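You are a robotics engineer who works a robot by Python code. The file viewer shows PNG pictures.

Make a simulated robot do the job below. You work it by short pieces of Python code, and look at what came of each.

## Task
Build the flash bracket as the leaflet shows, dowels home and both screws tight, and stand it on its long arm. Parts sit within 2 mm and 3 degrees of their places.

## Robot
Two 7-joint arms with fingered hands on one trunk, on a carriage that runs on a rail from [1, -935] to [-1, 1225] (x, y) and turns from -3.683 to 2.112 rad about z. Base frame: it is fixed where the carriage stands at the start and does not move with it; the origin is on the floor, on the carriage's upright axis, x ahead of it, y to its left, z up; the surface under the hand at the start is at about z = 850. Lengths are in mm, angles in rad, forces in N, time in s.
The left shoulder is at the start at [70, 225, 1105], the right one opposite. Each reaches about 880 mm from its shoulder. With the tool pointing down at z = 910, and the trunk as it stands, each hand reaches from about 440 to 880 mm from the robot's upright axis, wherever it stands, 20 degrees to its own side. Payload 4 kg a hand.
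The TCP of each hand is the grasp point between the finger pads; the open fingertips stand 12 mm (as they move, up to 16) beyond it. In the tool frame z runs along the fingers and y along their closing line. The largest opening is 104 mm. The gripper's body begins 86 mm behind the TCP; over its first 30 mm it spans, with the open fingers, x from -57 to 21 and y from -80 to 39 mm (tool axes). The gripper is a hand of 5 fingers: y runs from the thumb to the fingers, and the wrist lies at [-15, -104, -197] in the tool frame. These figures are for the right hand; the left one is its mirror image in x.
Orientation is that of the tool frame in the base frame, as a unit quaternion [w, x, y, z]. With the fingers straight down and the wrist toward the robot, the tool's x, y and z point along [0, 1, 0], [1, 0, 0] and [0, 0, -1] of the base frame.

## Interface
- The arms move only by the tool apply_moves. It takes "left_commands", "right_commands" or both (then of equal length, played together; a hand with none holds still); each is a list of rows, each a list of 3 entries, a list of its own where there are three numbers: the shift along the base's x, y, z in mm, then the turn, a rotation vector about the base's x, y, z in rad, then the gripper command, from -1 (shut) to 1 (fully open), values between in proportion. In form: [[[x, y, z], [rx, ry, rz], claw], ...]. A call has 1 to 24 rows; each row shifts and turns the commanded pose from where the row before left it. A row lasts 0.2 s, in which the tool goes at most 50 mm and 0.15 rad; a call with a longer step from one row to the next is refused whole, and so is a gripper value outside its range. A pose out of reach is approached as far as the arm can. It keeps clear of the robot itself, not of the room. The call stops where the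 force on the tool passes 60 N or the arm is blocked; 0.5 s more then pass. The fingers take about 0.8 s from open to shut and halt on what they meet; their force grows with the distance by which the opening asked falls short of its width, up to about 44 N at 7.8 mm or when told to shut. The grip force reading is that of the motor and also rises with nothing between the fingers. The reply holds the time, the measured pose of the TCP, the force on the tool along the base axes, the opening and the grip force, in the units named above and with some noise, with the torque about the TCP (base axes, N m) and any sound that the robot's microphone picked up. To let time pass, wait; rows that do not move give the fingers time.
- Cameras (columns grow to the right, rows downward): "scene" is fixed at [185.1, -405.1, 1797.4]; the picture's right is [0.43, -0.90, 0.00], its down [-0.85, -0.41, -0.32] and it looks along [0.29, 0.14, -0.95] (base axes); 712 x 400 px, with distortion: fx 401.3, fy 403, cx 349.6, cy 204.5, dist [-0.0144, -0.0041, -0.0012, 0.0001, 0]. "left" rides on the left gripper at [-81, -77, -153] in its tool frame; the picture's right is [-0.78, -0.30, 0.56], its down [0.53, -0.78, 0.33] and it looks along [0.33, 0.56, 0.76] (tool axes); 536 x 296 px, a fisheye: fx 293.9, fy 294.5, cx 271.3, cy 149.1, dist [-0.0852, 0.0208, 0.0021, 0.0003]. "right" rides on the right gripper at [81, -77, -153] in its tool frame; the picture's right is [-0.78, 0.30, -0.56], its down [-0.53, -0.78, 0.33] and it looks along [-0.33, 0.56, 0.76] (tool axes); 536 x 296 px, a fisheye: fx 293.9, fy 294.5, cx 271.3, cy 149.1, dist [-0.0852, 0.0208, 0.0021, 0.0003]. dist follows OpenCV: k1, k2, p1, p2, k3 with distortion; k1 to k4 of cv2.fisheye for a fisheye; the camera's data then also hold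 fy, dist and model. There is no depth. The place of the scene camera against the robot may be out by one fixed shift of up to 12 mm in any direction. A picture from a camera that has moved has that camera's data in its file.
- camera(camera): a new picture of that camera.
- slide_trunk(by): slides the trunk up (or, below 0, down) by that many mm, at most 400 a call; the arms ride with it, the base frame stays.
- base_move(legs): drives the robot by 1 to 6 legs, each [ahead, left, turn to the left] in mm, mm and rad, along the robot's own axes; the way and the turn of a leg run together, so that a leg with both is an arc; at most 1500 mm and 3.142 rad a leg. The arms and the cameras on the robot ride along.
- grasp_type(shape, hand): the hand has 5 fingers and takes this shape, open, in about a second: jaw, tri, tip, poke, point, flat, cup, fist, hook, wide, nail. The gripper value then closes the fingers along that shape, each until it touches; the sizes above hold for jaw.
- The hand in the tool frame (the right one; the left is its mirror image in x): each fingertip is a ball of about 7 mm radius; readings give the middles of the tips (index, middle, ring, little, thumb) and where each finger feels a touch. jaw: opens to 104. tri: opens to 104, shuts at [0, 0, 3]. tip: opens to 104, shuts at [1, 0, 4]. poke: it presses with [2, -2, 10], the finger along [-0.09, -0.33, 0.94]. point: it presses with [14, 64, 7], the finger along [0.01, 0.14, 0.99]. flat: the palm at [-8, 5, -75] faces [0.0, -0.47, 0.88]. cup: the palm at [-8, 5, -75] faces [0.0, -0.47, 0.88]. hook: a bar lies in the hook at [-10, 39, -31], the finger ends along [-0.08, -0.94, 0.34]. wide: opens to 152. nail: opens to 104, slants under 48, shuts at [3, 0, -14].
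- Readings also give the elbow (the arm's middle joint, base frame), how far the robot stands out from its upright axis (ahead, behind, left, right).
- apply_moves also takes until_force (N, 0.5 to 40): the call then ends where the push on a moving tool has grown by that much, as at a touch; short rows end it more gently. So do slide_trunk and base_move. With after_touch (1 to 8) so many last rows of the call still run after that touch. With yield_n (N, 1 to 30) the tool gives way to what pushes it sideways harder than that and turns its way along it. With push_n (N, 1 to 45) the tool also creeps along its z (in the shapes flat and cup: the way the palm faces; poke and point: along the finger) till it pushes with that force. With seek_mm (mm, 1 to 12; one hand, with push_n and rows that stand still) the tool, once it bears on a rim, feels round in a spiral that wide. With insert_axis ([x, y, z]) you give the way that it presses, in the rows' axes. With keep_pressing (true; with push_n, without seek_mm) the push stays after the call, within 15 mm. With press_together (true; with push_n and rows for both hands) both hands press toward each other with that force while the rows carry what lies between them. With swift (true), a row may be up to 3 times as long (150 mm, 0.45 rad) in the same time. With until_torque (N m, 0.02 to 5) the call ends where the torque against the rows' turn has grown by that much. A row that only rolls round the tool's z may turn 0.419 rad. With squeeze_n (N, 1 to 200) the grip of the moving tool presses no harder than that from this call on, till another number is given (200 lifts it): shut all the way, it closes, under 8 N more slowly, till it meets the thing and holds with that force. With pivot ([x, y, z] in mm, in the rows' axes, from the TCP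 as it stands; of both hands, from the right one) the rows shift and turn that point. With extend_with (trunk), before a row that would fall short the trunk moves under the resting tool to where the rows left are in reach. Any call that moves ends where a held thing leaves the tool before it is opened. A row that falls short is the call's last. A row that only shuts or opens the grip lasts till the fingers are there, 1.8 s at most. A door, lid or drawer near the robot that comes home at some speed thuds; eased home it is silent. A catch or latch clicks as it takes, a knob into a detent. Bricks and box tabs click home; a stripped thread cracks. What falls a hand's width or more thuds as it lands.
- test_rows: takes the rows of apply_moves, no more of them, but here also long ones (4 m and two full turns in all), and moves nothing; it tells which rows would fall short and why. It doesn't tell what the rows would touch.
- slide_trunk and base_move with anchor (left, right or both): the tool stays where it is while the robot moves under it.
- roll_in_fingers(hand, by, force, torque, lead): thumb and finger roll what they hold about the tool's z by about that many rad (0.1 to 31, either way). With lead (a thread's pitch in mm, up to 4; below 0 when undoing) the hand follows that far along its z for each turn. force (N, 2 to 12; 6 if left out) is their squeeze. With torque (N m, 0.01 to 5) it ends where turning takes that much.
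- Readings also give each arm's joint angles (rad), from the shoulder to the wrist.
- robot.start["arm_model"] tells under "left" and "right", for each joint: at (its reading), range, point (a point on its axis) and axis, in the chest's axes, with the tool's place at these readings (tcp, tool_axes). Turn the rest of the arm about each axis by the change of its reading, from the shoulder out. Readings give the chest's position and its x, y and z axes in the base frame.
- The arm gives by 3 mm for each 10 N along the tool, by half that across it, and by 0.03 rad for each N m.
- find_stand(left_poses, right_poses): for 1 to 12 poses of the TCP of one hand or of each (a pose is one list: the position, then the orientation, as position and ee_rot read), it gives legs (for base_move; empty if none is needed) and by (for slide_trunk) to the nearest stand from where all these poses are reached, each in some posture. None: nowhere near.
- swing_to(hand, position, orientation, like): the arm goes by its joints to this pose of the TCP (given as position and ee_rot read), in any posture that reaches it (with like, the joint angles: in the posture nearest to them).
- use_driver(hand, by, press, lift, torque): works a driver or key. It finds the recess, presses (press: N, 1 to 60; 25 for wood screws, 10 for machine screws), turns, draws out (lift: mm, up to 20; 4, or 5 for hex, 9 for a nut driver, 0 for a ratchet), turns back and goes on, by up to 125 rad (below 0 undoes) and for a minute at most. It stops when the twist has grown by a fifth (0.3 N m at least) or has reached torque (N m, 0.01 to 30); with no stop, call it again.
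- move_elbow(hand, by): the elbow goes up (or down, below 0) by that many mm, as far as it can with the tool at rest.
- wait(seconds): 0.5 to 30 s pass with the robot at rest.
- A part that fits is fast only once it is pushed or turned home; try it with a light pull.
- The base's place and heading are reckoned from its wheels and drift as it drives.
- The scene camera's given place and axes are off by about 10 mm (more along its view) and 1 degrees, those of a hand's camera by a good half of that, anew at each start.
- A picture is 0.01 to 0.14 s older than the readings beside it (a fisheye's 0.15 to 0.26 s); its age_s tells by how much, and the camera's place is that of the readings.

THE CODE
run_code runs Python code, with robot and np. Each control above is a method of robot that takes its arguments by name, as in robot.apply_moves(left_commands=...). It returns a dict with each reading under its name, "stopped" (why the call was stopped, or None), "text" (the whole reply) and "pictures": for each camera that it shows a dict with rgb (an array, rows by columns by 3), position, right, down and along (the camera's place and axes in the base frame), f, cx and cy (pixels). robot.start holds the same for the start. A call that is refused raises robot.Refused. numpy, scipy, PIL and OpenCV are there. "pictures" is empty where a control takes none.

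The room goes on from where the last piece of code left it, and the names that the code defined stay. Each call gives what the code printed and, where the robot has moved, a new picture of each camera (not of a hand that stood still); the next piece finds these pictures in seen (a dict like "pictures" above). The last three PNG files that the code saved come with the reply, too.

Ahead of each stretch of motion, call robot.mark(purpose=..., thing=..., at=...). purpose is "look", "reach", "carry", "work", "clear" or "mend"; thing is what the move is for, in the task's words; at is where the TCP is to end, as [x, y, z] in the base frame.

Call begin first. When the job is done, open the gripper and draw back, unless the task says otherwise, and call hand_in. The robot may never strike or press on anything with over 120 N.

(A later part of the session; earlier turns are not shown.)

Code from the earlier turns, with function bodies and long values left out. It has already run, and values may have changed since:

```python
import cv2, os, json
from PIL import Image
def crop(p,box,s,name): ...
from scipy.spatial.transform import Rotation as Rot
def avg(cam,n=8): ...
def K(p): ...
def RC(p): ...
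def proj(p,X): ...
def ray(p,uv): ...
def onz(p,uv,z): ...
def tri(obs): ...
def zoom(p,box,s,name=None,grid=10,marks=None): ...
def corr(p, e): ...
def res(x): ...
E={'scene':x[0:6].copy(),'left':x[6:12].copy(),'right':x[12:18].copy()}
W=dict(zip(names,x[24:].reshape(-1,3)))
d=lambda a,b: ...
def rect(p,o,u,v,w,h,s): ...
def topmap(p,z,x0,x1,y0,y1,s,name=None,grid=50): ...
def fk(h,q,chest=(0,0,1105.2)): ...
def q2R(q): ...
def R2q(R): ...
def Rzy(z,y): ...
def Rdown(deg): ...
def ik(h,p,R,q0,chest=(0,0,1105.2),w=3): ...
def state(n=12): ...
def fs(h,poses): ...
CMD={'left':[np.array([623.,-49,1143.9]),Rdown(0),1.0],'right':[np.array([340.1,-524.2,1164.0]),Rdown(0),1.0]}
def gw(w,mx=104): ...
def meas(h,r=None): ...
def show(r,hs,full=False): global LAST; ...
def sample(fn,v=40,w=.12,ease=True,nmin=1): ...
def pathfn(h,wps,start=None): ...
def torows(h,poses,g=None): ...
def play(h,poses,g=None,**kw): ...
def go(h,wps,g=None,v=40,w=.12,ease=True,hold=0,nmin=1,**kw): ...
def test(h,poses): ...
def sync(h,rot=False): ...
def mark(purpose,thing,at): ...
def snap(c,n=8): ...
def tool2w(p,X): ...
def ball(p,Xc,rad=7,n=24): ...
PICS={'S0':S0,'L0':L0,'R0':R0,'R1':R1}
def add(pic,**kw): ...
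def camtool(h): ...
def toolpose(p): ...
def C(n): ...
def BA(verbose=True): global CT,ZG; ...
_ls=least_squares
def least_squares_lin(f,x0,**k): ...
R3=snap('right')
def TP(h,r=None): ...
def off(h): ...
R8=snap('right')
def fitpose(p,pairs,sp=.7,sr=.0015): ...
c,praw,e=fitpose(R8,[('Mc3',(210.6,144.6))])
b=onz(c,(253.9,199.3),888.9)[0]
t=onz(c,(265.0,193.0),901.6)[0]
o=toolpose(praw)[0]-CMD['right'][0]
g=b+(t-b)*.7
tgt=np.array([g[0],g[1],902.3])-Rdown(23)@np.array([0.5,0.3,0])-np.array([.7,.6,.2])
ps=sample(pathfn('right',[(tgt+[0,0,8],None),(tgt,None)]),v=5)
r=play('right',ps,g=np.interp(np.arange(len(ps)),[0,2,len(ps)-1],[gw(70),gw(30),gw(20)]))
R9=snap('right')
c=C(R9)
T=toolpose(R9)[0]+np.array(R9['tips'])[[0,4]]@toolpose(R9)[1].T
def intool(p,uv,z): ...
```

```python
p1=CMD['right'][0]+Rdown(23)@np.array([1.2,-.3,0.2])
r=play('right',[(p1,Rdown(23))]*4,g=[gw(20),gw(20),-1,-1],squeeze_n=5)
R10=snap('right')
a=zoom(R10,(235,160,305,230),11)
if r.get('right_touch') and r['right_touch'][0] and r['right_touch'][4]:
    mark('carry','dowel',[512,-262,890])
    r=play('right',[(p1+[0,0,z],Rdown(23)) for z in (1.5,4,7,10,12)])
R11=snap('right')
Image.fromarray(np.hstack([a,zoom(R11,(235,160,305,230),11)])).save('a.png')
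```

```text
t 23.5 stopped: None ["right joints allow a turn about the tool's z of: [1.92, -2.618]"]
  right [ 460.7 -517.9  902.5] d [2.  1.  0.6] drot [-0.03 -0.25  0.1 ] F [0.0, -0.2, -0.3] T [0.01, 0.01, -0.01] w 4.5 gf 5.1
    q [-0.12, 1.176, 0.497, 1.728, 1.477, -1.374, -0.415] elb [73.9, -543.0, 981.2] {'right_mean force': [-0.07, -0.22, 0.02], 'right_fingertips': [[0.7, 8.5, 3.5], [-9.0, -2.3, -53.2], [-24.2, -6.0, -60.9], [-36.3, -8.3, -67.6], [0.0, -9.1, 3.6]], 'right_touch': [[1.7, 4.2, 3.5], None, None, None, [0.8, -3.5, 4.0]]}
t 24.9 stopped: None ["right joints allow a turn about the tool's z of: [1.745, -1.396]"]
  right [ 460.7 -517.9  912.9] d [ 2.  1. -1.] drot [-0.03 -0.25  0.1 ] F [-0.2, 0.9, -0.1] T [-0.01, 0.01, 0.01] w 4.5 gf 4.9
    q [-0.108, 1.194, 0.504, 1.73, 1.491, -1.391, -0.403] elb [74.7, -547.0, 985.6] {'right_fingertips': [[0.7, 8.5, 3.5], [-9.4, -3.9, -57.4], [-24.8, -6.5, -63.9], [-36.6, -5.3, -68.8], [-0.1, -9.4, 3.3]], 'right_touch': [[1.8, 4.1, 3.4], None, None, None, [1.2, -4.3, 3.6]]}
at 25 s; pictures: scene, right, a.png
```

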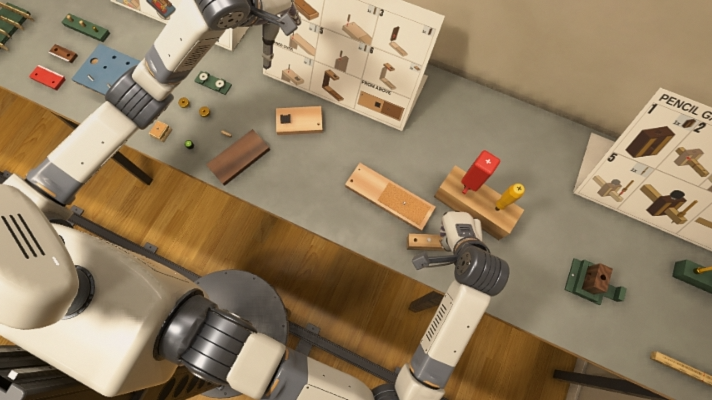

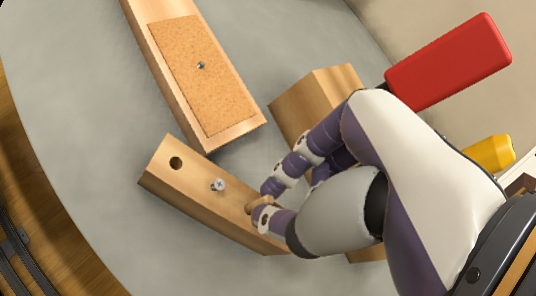

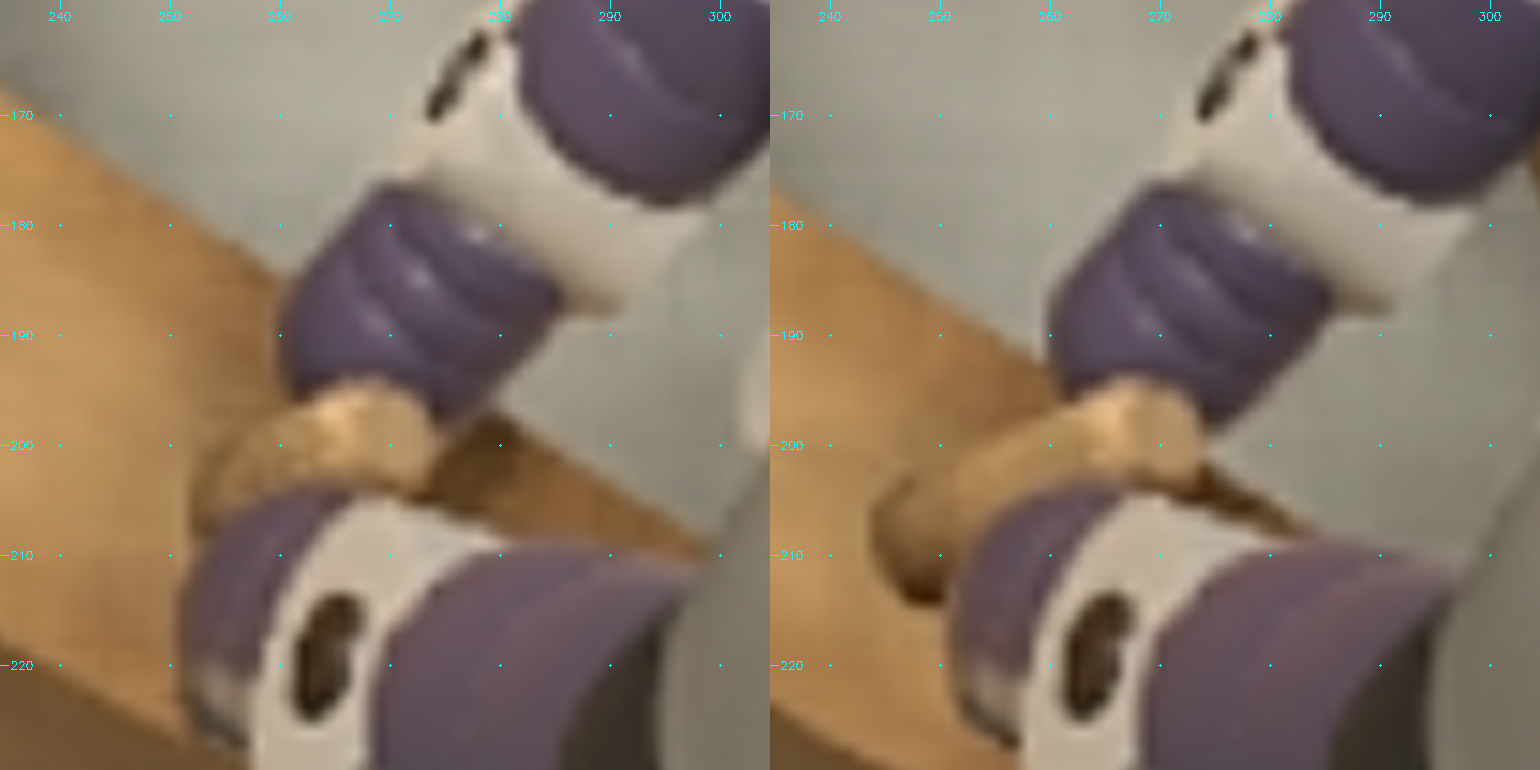

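```python
print(toolpose(R10)[0],toolpose(R11)[0])
print('top',intool(R11,(269.6,199.4),.6),'base',intool(R11,(249.9,208.4),25.3),'R10 base',intool(R10,(258.2,204.8),13.3))
def tproj(p,X):
    c=corr(p,E[p['cam']]); P,R=toolpose(p); return proj(c,P+np.atleast_2d(X)@R.T)
def dowelpts(top,ax,L=30,r=4,ch=1.3,n=14):
    ax=np.array(ax,float);ax/=np.linalg.norm(ax); a=np.cross(ax,[.3,1,.1]);a/=np.linalg.norm(a);b=np.cross(ax,a); t=np.linspace(0,2*np.pi,n,endpoint=False)
    ring=np.cos(t)[:,None]*a+np.sin(t)[:,None]*b
    return np.vstack([top+ring*(r-ch),top+ax*ch+ring*r,top+ax*(L-ch)+ring*r,top+ax*L+ring*(r-ch)])
def outline(im,pts,box,s,col=(0,255,0)):
    h=cv2.convexHull(((np.asarray(pts)-box[:2]+.5)*s-.5).astype(np.float32)).astype(np.int32); cv2.polylines(im,[h],True,col,1); return im
top=intool(R11,(269.6,199.4),.6)[0]; ax=intool(R11,(249.9,208.4),25.3)[0]-top; ax/=np.linalg.norm(ax); print(ax)
box=np.array((235,180,285,225)); im=zoom(R11,box,22,grid=5); outline(im,tproj(R11,dowelpts(top,ax)),box,22); Image.fromarray(im).save('a.png')
```

```text
[ 459.982 -519.406  901.545] [ 458.85  -517.622  914.061]
top [[0.626 1.108 0.6  ]] base [[-0.027 -0.302 25.3  ]] R10 base [[ 0.675 -0.222 13.3  ]]
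[-0.026 -0.057  0.998]
at 25 s; pictures: a.png
```

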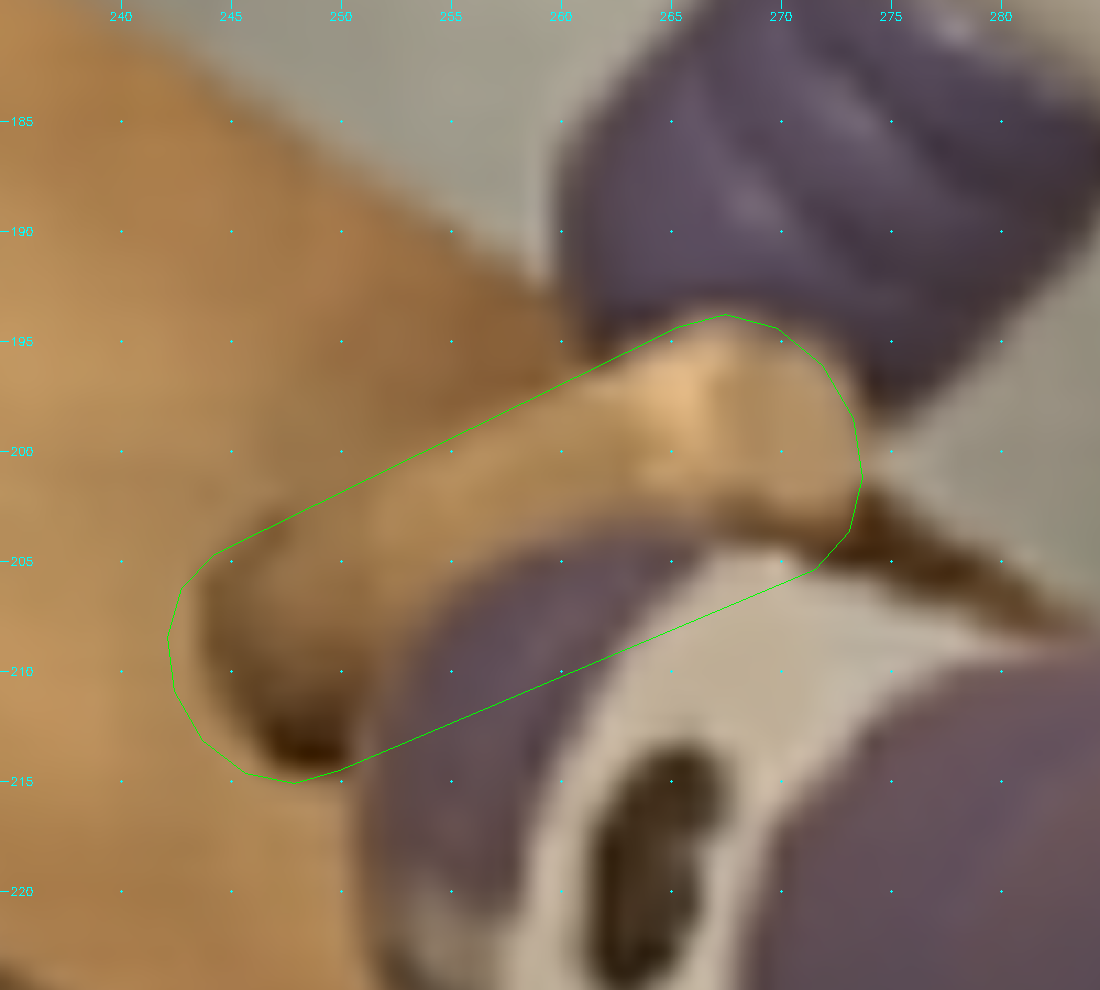

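```python
def align(R,ax_tool,want):
    a=R@np.asarray(ax_tool,float);a/=np.linalg.norm(a); want=np.asarray(want,float); v=np.cross(a,want); s=np.linalg.norm(v)
    return Rot.from_rotvec(v/s*np.arctan2(s,a@want)).as_matrix()@R
OFFR=np.array([.8,.6,.1])
dtop=np.array([.9,.9,.6]); dax=np.array([-.01,-.05,1]); dax/=np.linalg.norm(dax); dlow=dtop+30*dax
Rd=align(Rdown(23),dax,[0,0,-1]); tgt=W['Mdow']+[0,0,7]-Rd@dlow-OFFR; print(tgt)
p0=CMD['right'][0].copy()
up=[(p0+[0,0,z],Rdown(23)) for z in (3,8,14)]
poses=up+sample(pathfn('right',[(p0+[4,18,24],Rdown(23)),(tgt+[-10,-40,14],Rd),(tgt,Rd)],start=up[-1]),v=35)
r=play('right',poses)
R12=snap('right'); S12=snap('scene'); L12=snap('left')
box=np.array((215,175,295,235)); im=zoom(R12,box,16,grid=5,marks=proj(C(R12),[W['Mdow'],W['Mscr']])); outline(im,tproj(R12,dowelpts(dtop,dax)),box,16); Image.fromarray(im).save('a.png')
zoom(L12,(436,170,536,296),8,'b.png',marks=proj(C(L12),[W['Mdow'],W['Mscr']]))
```

```text
[ 511.585 -263.315  904.904]
t 27.9 stopped: None ["right joints allow a turn about the tool's z of: [2.443, -3.316]"]
  right [ 514.5 -263.1  905.5] d [2.9 0.2 0.6] drot [ 0.05 -0.22  0.09] F [0.1, 0.4, -0.2] T [-0.02, 0.0, 0.02] w 3.5 gf 5.4
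    q [0.613, 1.014, -0.41, 2.115, 1.072, -1.363, 0.335] elb [190.6, -508.0, 959.8] {'right_fingertips': [[0.7, 8.5, 3.5], [-9.4, -3.9, -57.4], [-25.4, -5.7, -64.3], [-36.6, -5.3, -68.8], [1.1, -9.5, 2.9]], 'right_touch': [[1.1, 4.5, 4.4], None, None, None, [2.1, -3.4, 4.5]]}
at 28 s; pictures: scene, right, a.png, b.png
```

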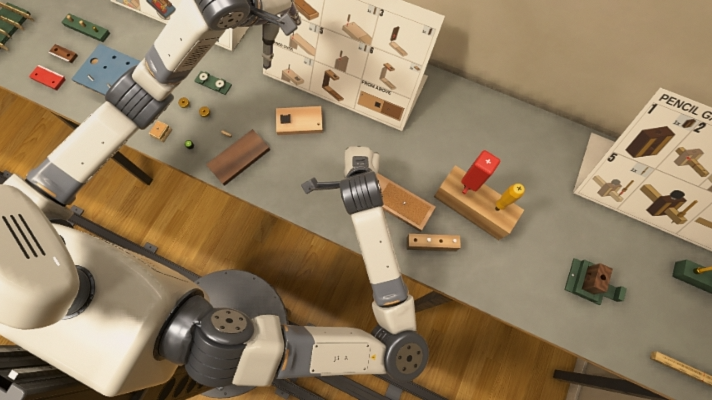

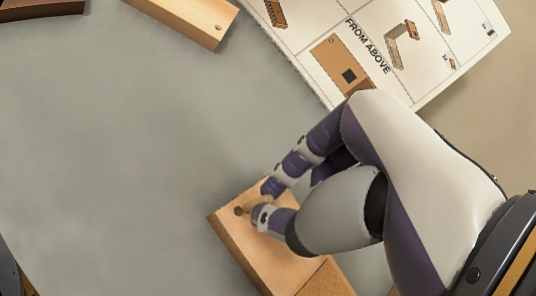

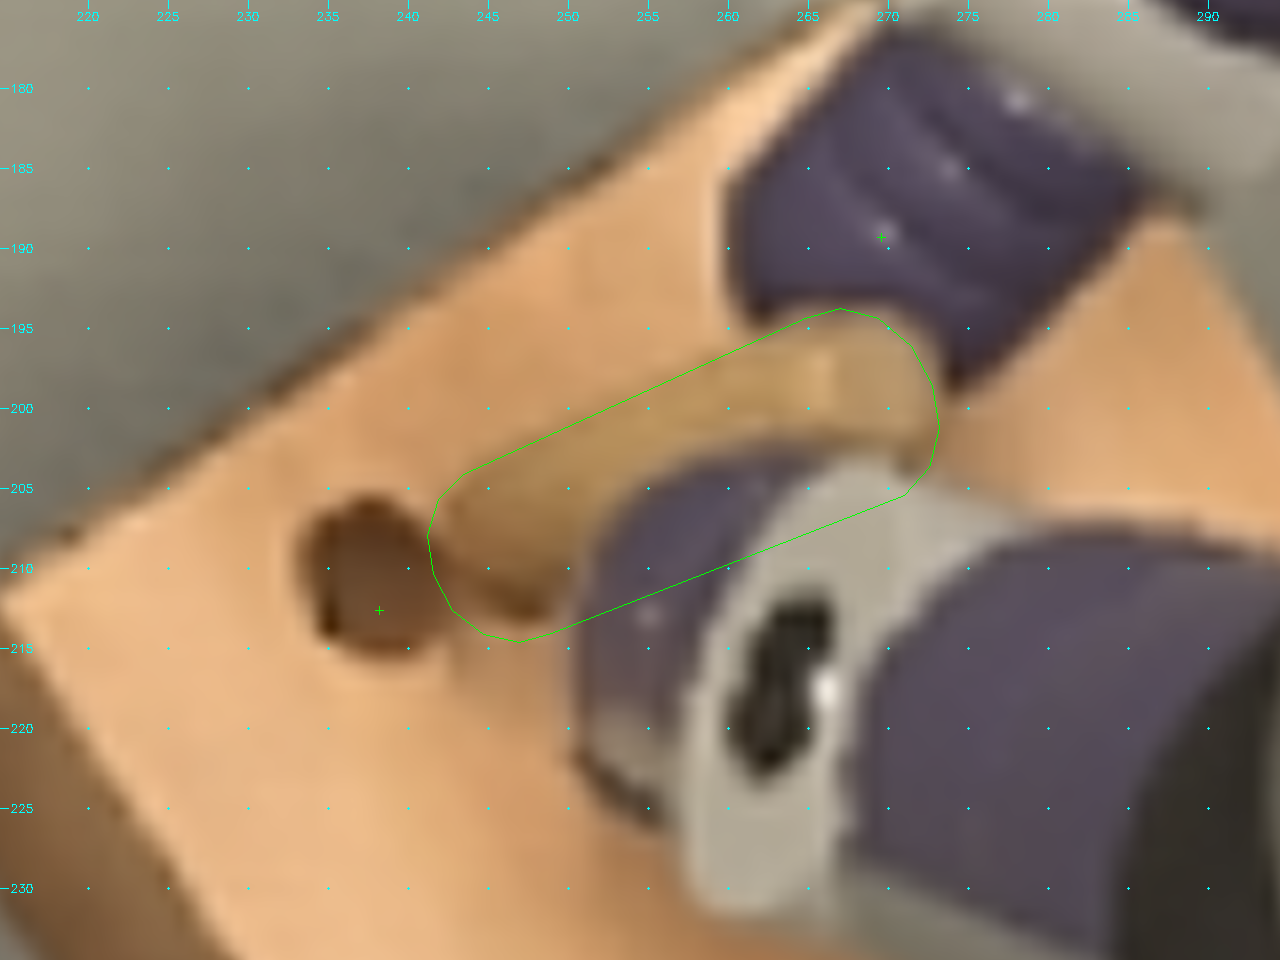

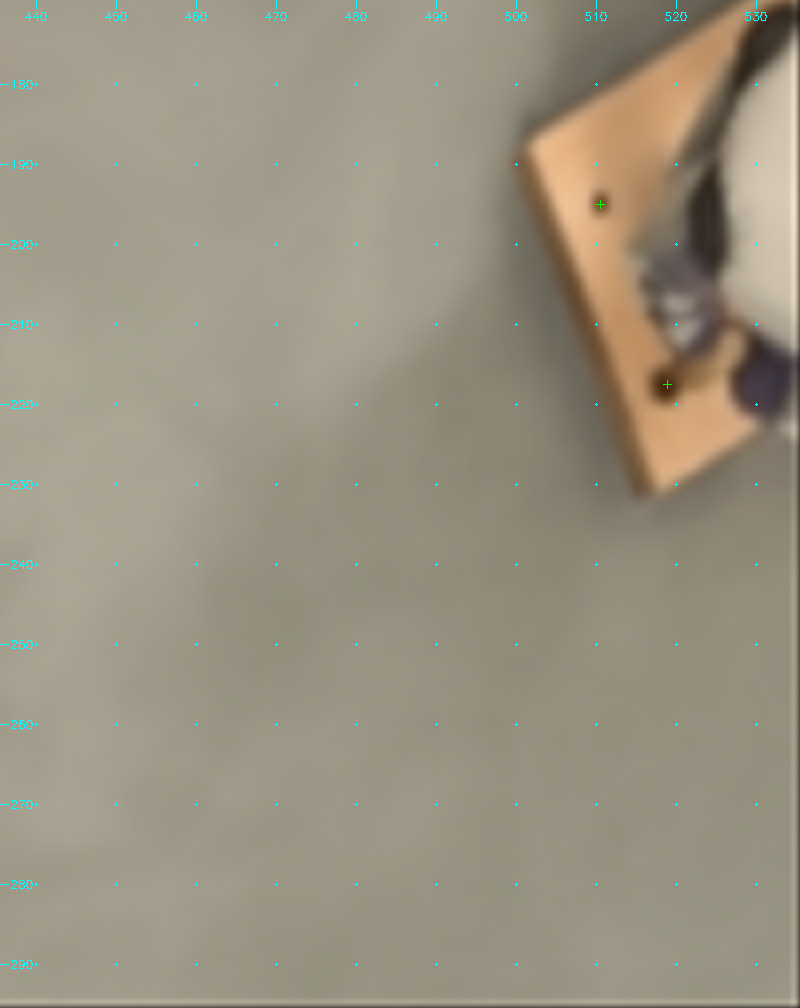

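```python
print('model low px',tproj(R12,dlow))
c,praw,e=fitpose(R12,[('Mdow',(238.2,210.7)),('Mc2',(214.3,212.0))],sp=1.0); print(e,proj(C(R12),[W['Mc2'],W['Sc3'],W['Shole']]))
P,R=toolpose(praw); print(P,P-CMD['right'][0])
lowpx=tproj(R12,dlow)[0]+[0.7,-0.8]
lt=intool(R12,lowpx,dlow[2])[0]; print('low tool',lt,'world',P+R@lt,'hole',W['Mdow'])
print('left view',proj(C(L12),[P+R@lt,P+R@dtop,W['Mdow']]))
a=zoom(L12,(508,202,536,230),30,grid=5,marks=proj(C(L12),[P+R@lt,P+R@dtop,W['Mdow']]))
Image.fromarray(a).save('a.png')
zoom(R12,(180,0,280,250),5,'b.png',marks=proj(c,[W[k] for k in('Mc2','Sc3','Shole','Sc3b','Mc2b')]))
```

```text
model low px [[245.333 209.548]]
[ 0.017  1.295 -0.284 -0.001 -0.    -0.   ] [[214.314 214.22 ]
 [219.969  41.114]
 [217.28   26.838]]
[ 513.586 -264.365  904.718] [ 2.001 -1.049 -0.186]
low tool [ 0.326  0.212 30.561] world [ 514.985 -263.165  874.21 ] hole [ 512.886 -261.519  867.459]
left view [[520.233 215.021]
 [525.959 212.65 ]
 [518.887 217.515]]
at 28 s; pictures: a.png, b.png
```

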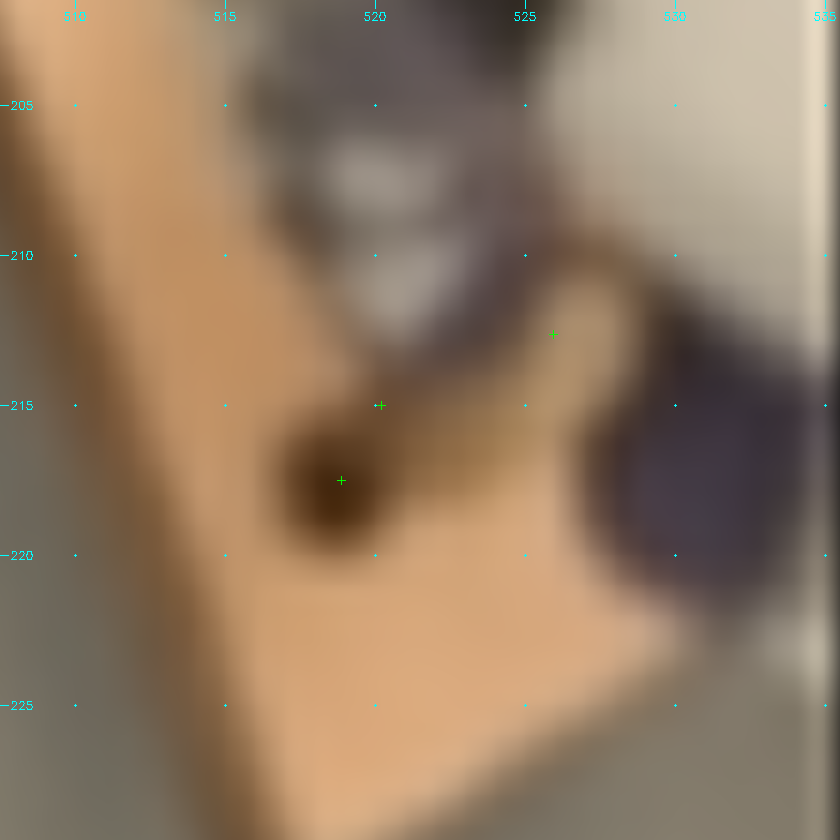

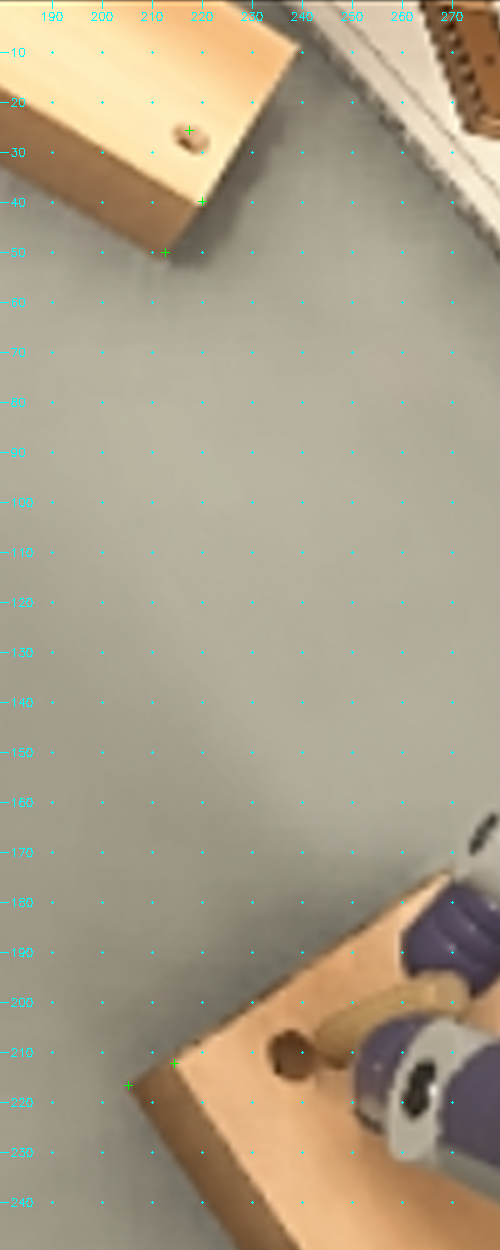

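```python
p0=CMD['right'][0].copy()
r=play('right',[(p0+[-1.4,1.1,-2],Rd),(p0+[-2,1.5,-4],Rd),(p0+[-2,1.5,-5],Rd)])
R13=snap('right')
box=np.array((215,175,295,235)); im=zoom(R13,box,16,grid=5,marks=np.r_[proj(C(R13),[W['Mdow'],W['Mc2']]),[lowpx]]);  Image.fromarray(im).save('a.png')
print(toolpose(R13)[0])
```

```text
t 28.8 stopped: None ["right joints allow a turn about the tool's z of: [2.443, -3.491]"]
  right [ 511.3 -260.2  900.2] d [1.7 1.6 0.3] drot [ 0.05 -0.22  0.09] F [0.2, 0.3, 1.0] T [0.0, 0.01, 0.0] w 3.5 gf 5.3
    q [0.592, 1.018, -0.41, 2.128, 1.063, -1.349, 0.342] elb [191.7, -510.6, 960.9] {'right_fingertips': [[0.7, 8.5, 3.5], [-9.4, -3.9, -57.4], [-25.4, -5.7, -64.3], [-36.6, -5.3, -68.8], [1.1, -9.5, 2.9]], 'right_touch': [[2.6, 4.5, 4.2], None, None, None, [1.8, -2.9, 4.5]]}
[ 510.841 -262.646  899.984]
at 29 s; pictures: scene, right, a.png
```

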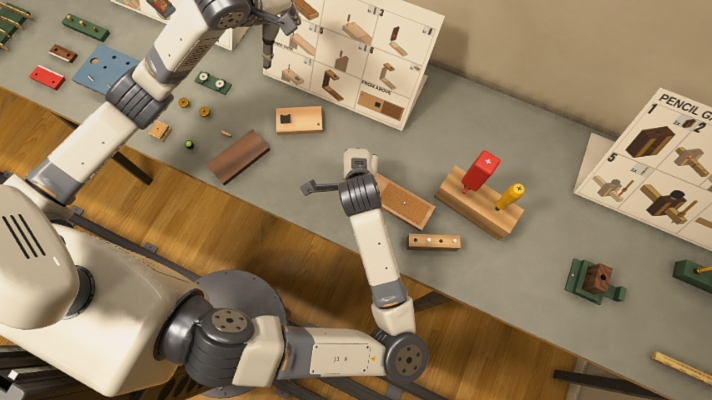

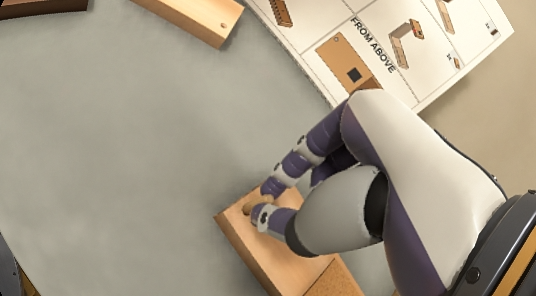

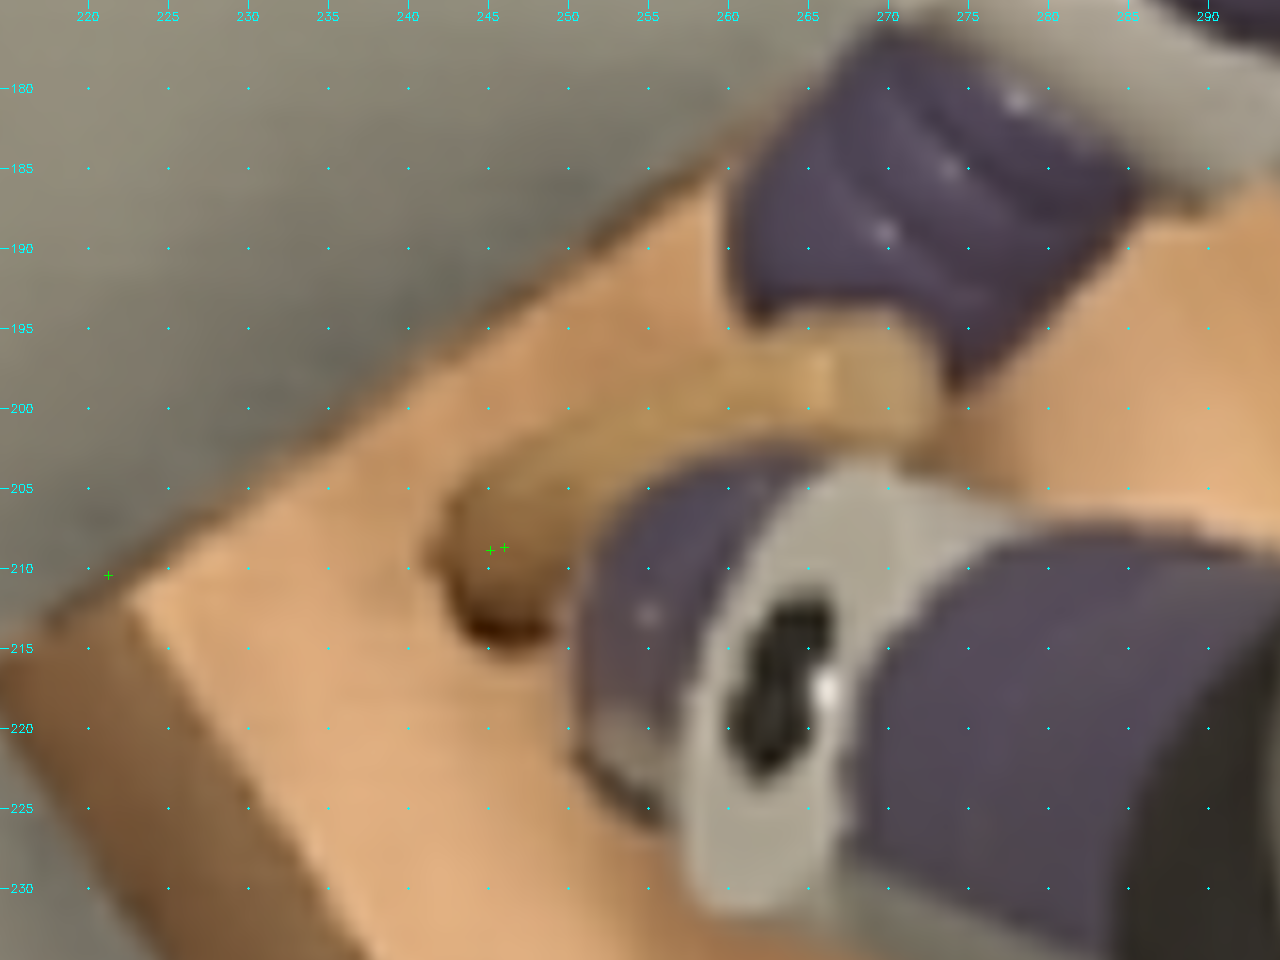

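```python
mark('work','dowel',[511,-262,886])
p0=CMD['right'][0].copy(); dl=Rd@np.array([-.8,.2,0])
r=play('right',[(p0+dl+[0,0,-z],Rd) for z in np.arange(1,14,1.5)],until_force=3)
R14=snap('right')
box=np.array((215,175,295,235)); im=zoom(R14,box,16,grid=5,marks=np.r_[proj(C(R14),[W['Mdow'],W['Mc2']]),[lowpx]]);  Image.fromarray(im).save('a.png')
print(toolpose(R14)[0])
```

```text
t 30.5 stopped: stopped in row 6 (right hand): the force on the tool changed by as much as was asked; the commanded pose now lies on the row's line, as far along as the tool got ["right joints allow a turn about the tool's z of: [2.443, -3.491]", "stopped in row 6 (right hand): the force on the tool changed by as much as was asked; the commanded pose now lies on the row's line, as far along as the tool got"]
  right [ 511.8 -260.   896.1] d [1.7 2.5 9.2] drot [ 0.01 -0.06  0.1 ] F [0.0, 0.4, 0.8] T [-0.01, -0.01, 0.01] w 3.5 gf 4.4
    q [0.583, 1.019, -0.412, 2.126, 1.056, -1.339, 0.339] elb [185.2, -509.7, 958.2] {'right_fingertips': [[0.7, 8.5, 3.5], [-9.4, -3.9, -57.4], [-25.4, -5.7, -64.3], [-36.6, -5.3, -68.8], [1.1, -9.5, 2.9]], 'right_touch': [[1.6, 4.6, 3.9], None, None, None, [1.0, -3.4, 4.0]]}
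[ 510.958 -261.749  895.38 ]
at 31 s; pictures: scene, right, a.png
```

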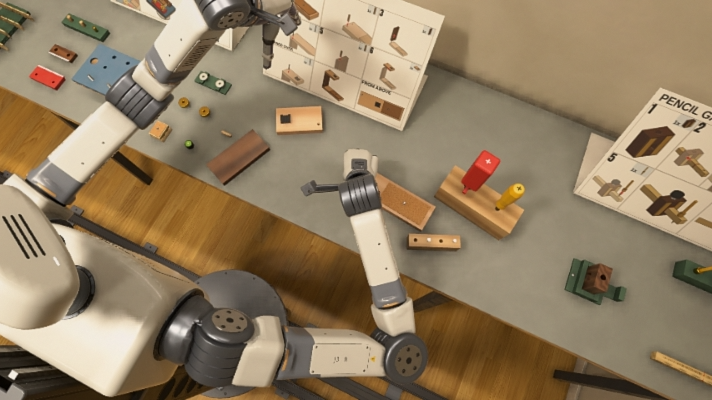

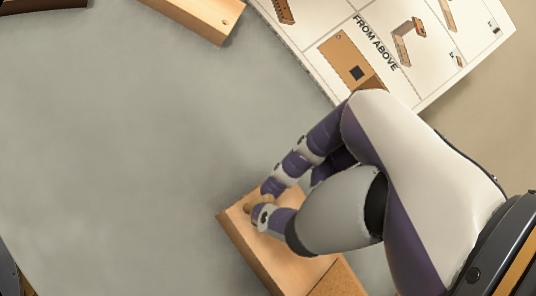

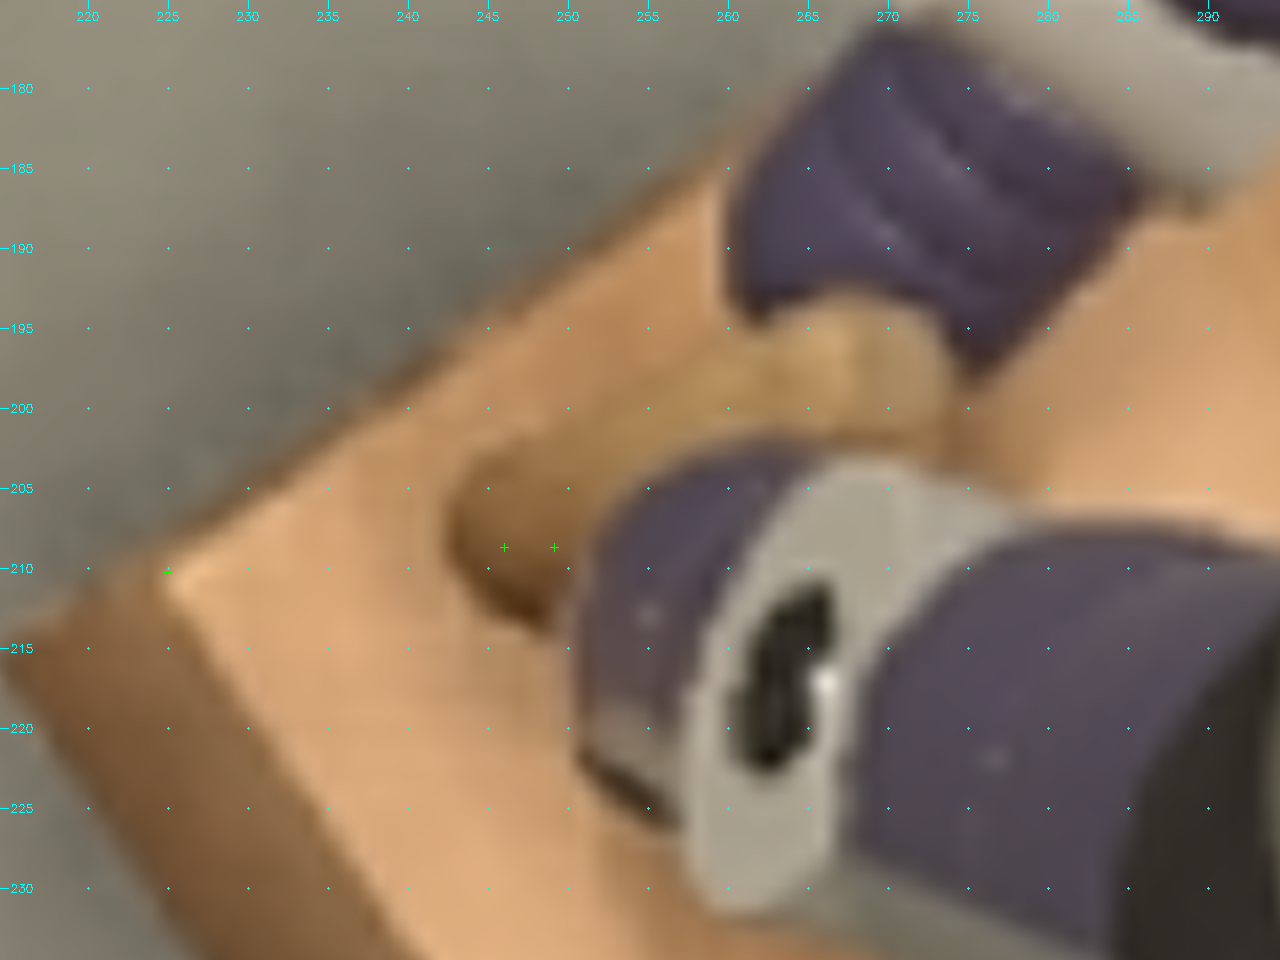

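```python
CMD['right'][0]=np.array([*(p0+dl)[:2],895.5])
p0=CMD['right'][0].copy(); dl=Rd@np.array([-.9,.6,0])
r=play('right',[(p0+dl,Rd)]+[(p0+dl+[0,0,-z],Rd) for z in np.arange(1,8,1.0)],until_force=6)
R15=snap('right')
box=np.array((215,175,295,235)); im=zoom(R15,box,16,grid=5,marks=np.r_[proj(C(R15),[W['Mdow'],W['Mc2']]),[lowpx]]);  Image.fromarray(im).save('a.png')
print(toolpose(R15)[0])
```

```text
t 32.6 stopped: stopped in row 8 (right hand): the held thing left the tool; the commanded pose is now the measured one ["right joints allow a turn about the tool's z of: [2.443, -3.491]", 'stopped in row 8 (right hand): the held thing left the tool; the commanded pose is now the measured one']
  right [ 512.2 -263.3  890.2] d [ 1.2 -0.2  1.7] drot [ 0.01 -0.06  0.1 ] F [-0.9, -0.8, 1.0] T [0.01, 0.0, 0.01] w 0.0 gf 5.2
    q [0.567, 1.021, -0.412, 2.122, 1.051, -1.325, 0.333] elb [184.3, -510.8, 960.1] {'right_fingertips': [[0.9, 6.3, 3.8], [-9.5, -4.8, -47.1], [-24.9, -7.1, -55.4], [-36.8, -8.0, -62.4], [-0.5, -6.6, 3.7]]}
[ 511.944 -262.124  891.016]
at 33 s; pictures: scene, right, a.png
```

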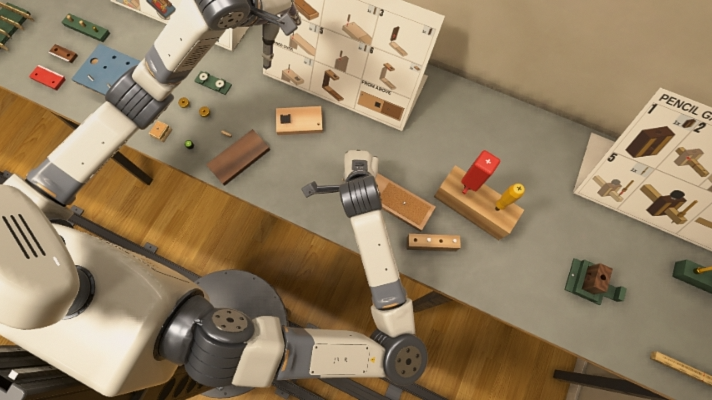

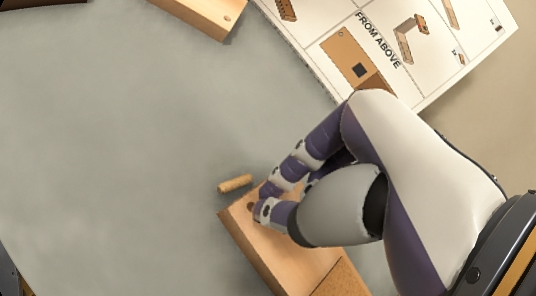

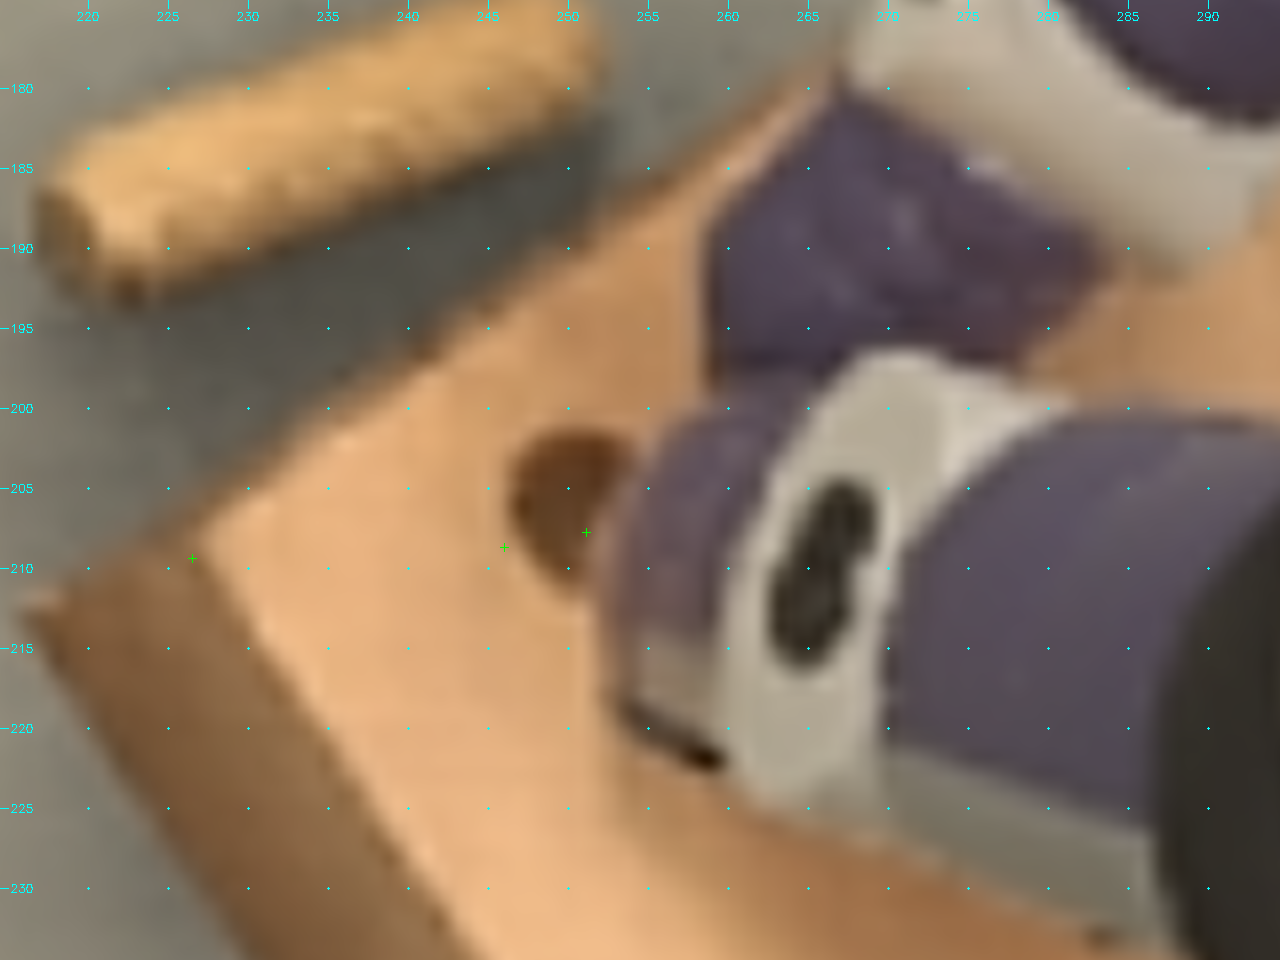

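```python
S15=snap('scene'); L15=snap('left',12); R15=snap('right',12)
zoom(R15,(195,155,295,235),14,'a.png',grid=5)
zoom(L15,(466,170,536,250),14,'b.png',grid=5,marks=proj(C(L15),[W[k] for k in('Mdow','Mscr','Mc1','Mc2')]))
c,praw,e=fitpose(R15,[('Mdow',(251.5,206.6)),('Mc2',(226.7,208.3))],sp=1.0)
print(toolpose(praw)[0],onz(c,[(218.2,189.2),(250.5,177.0)],855))
topmap(c,855,460,600,-300,-160,7,'c.png',grid=10)
```

```text
[ 511.431 -262.613  890.701] [[ 508.172 -238.46   855.   ]
 [ 537.162 -247.406  855.   ]]
at 33 s; pictures: a.png, b.png, c.png
```

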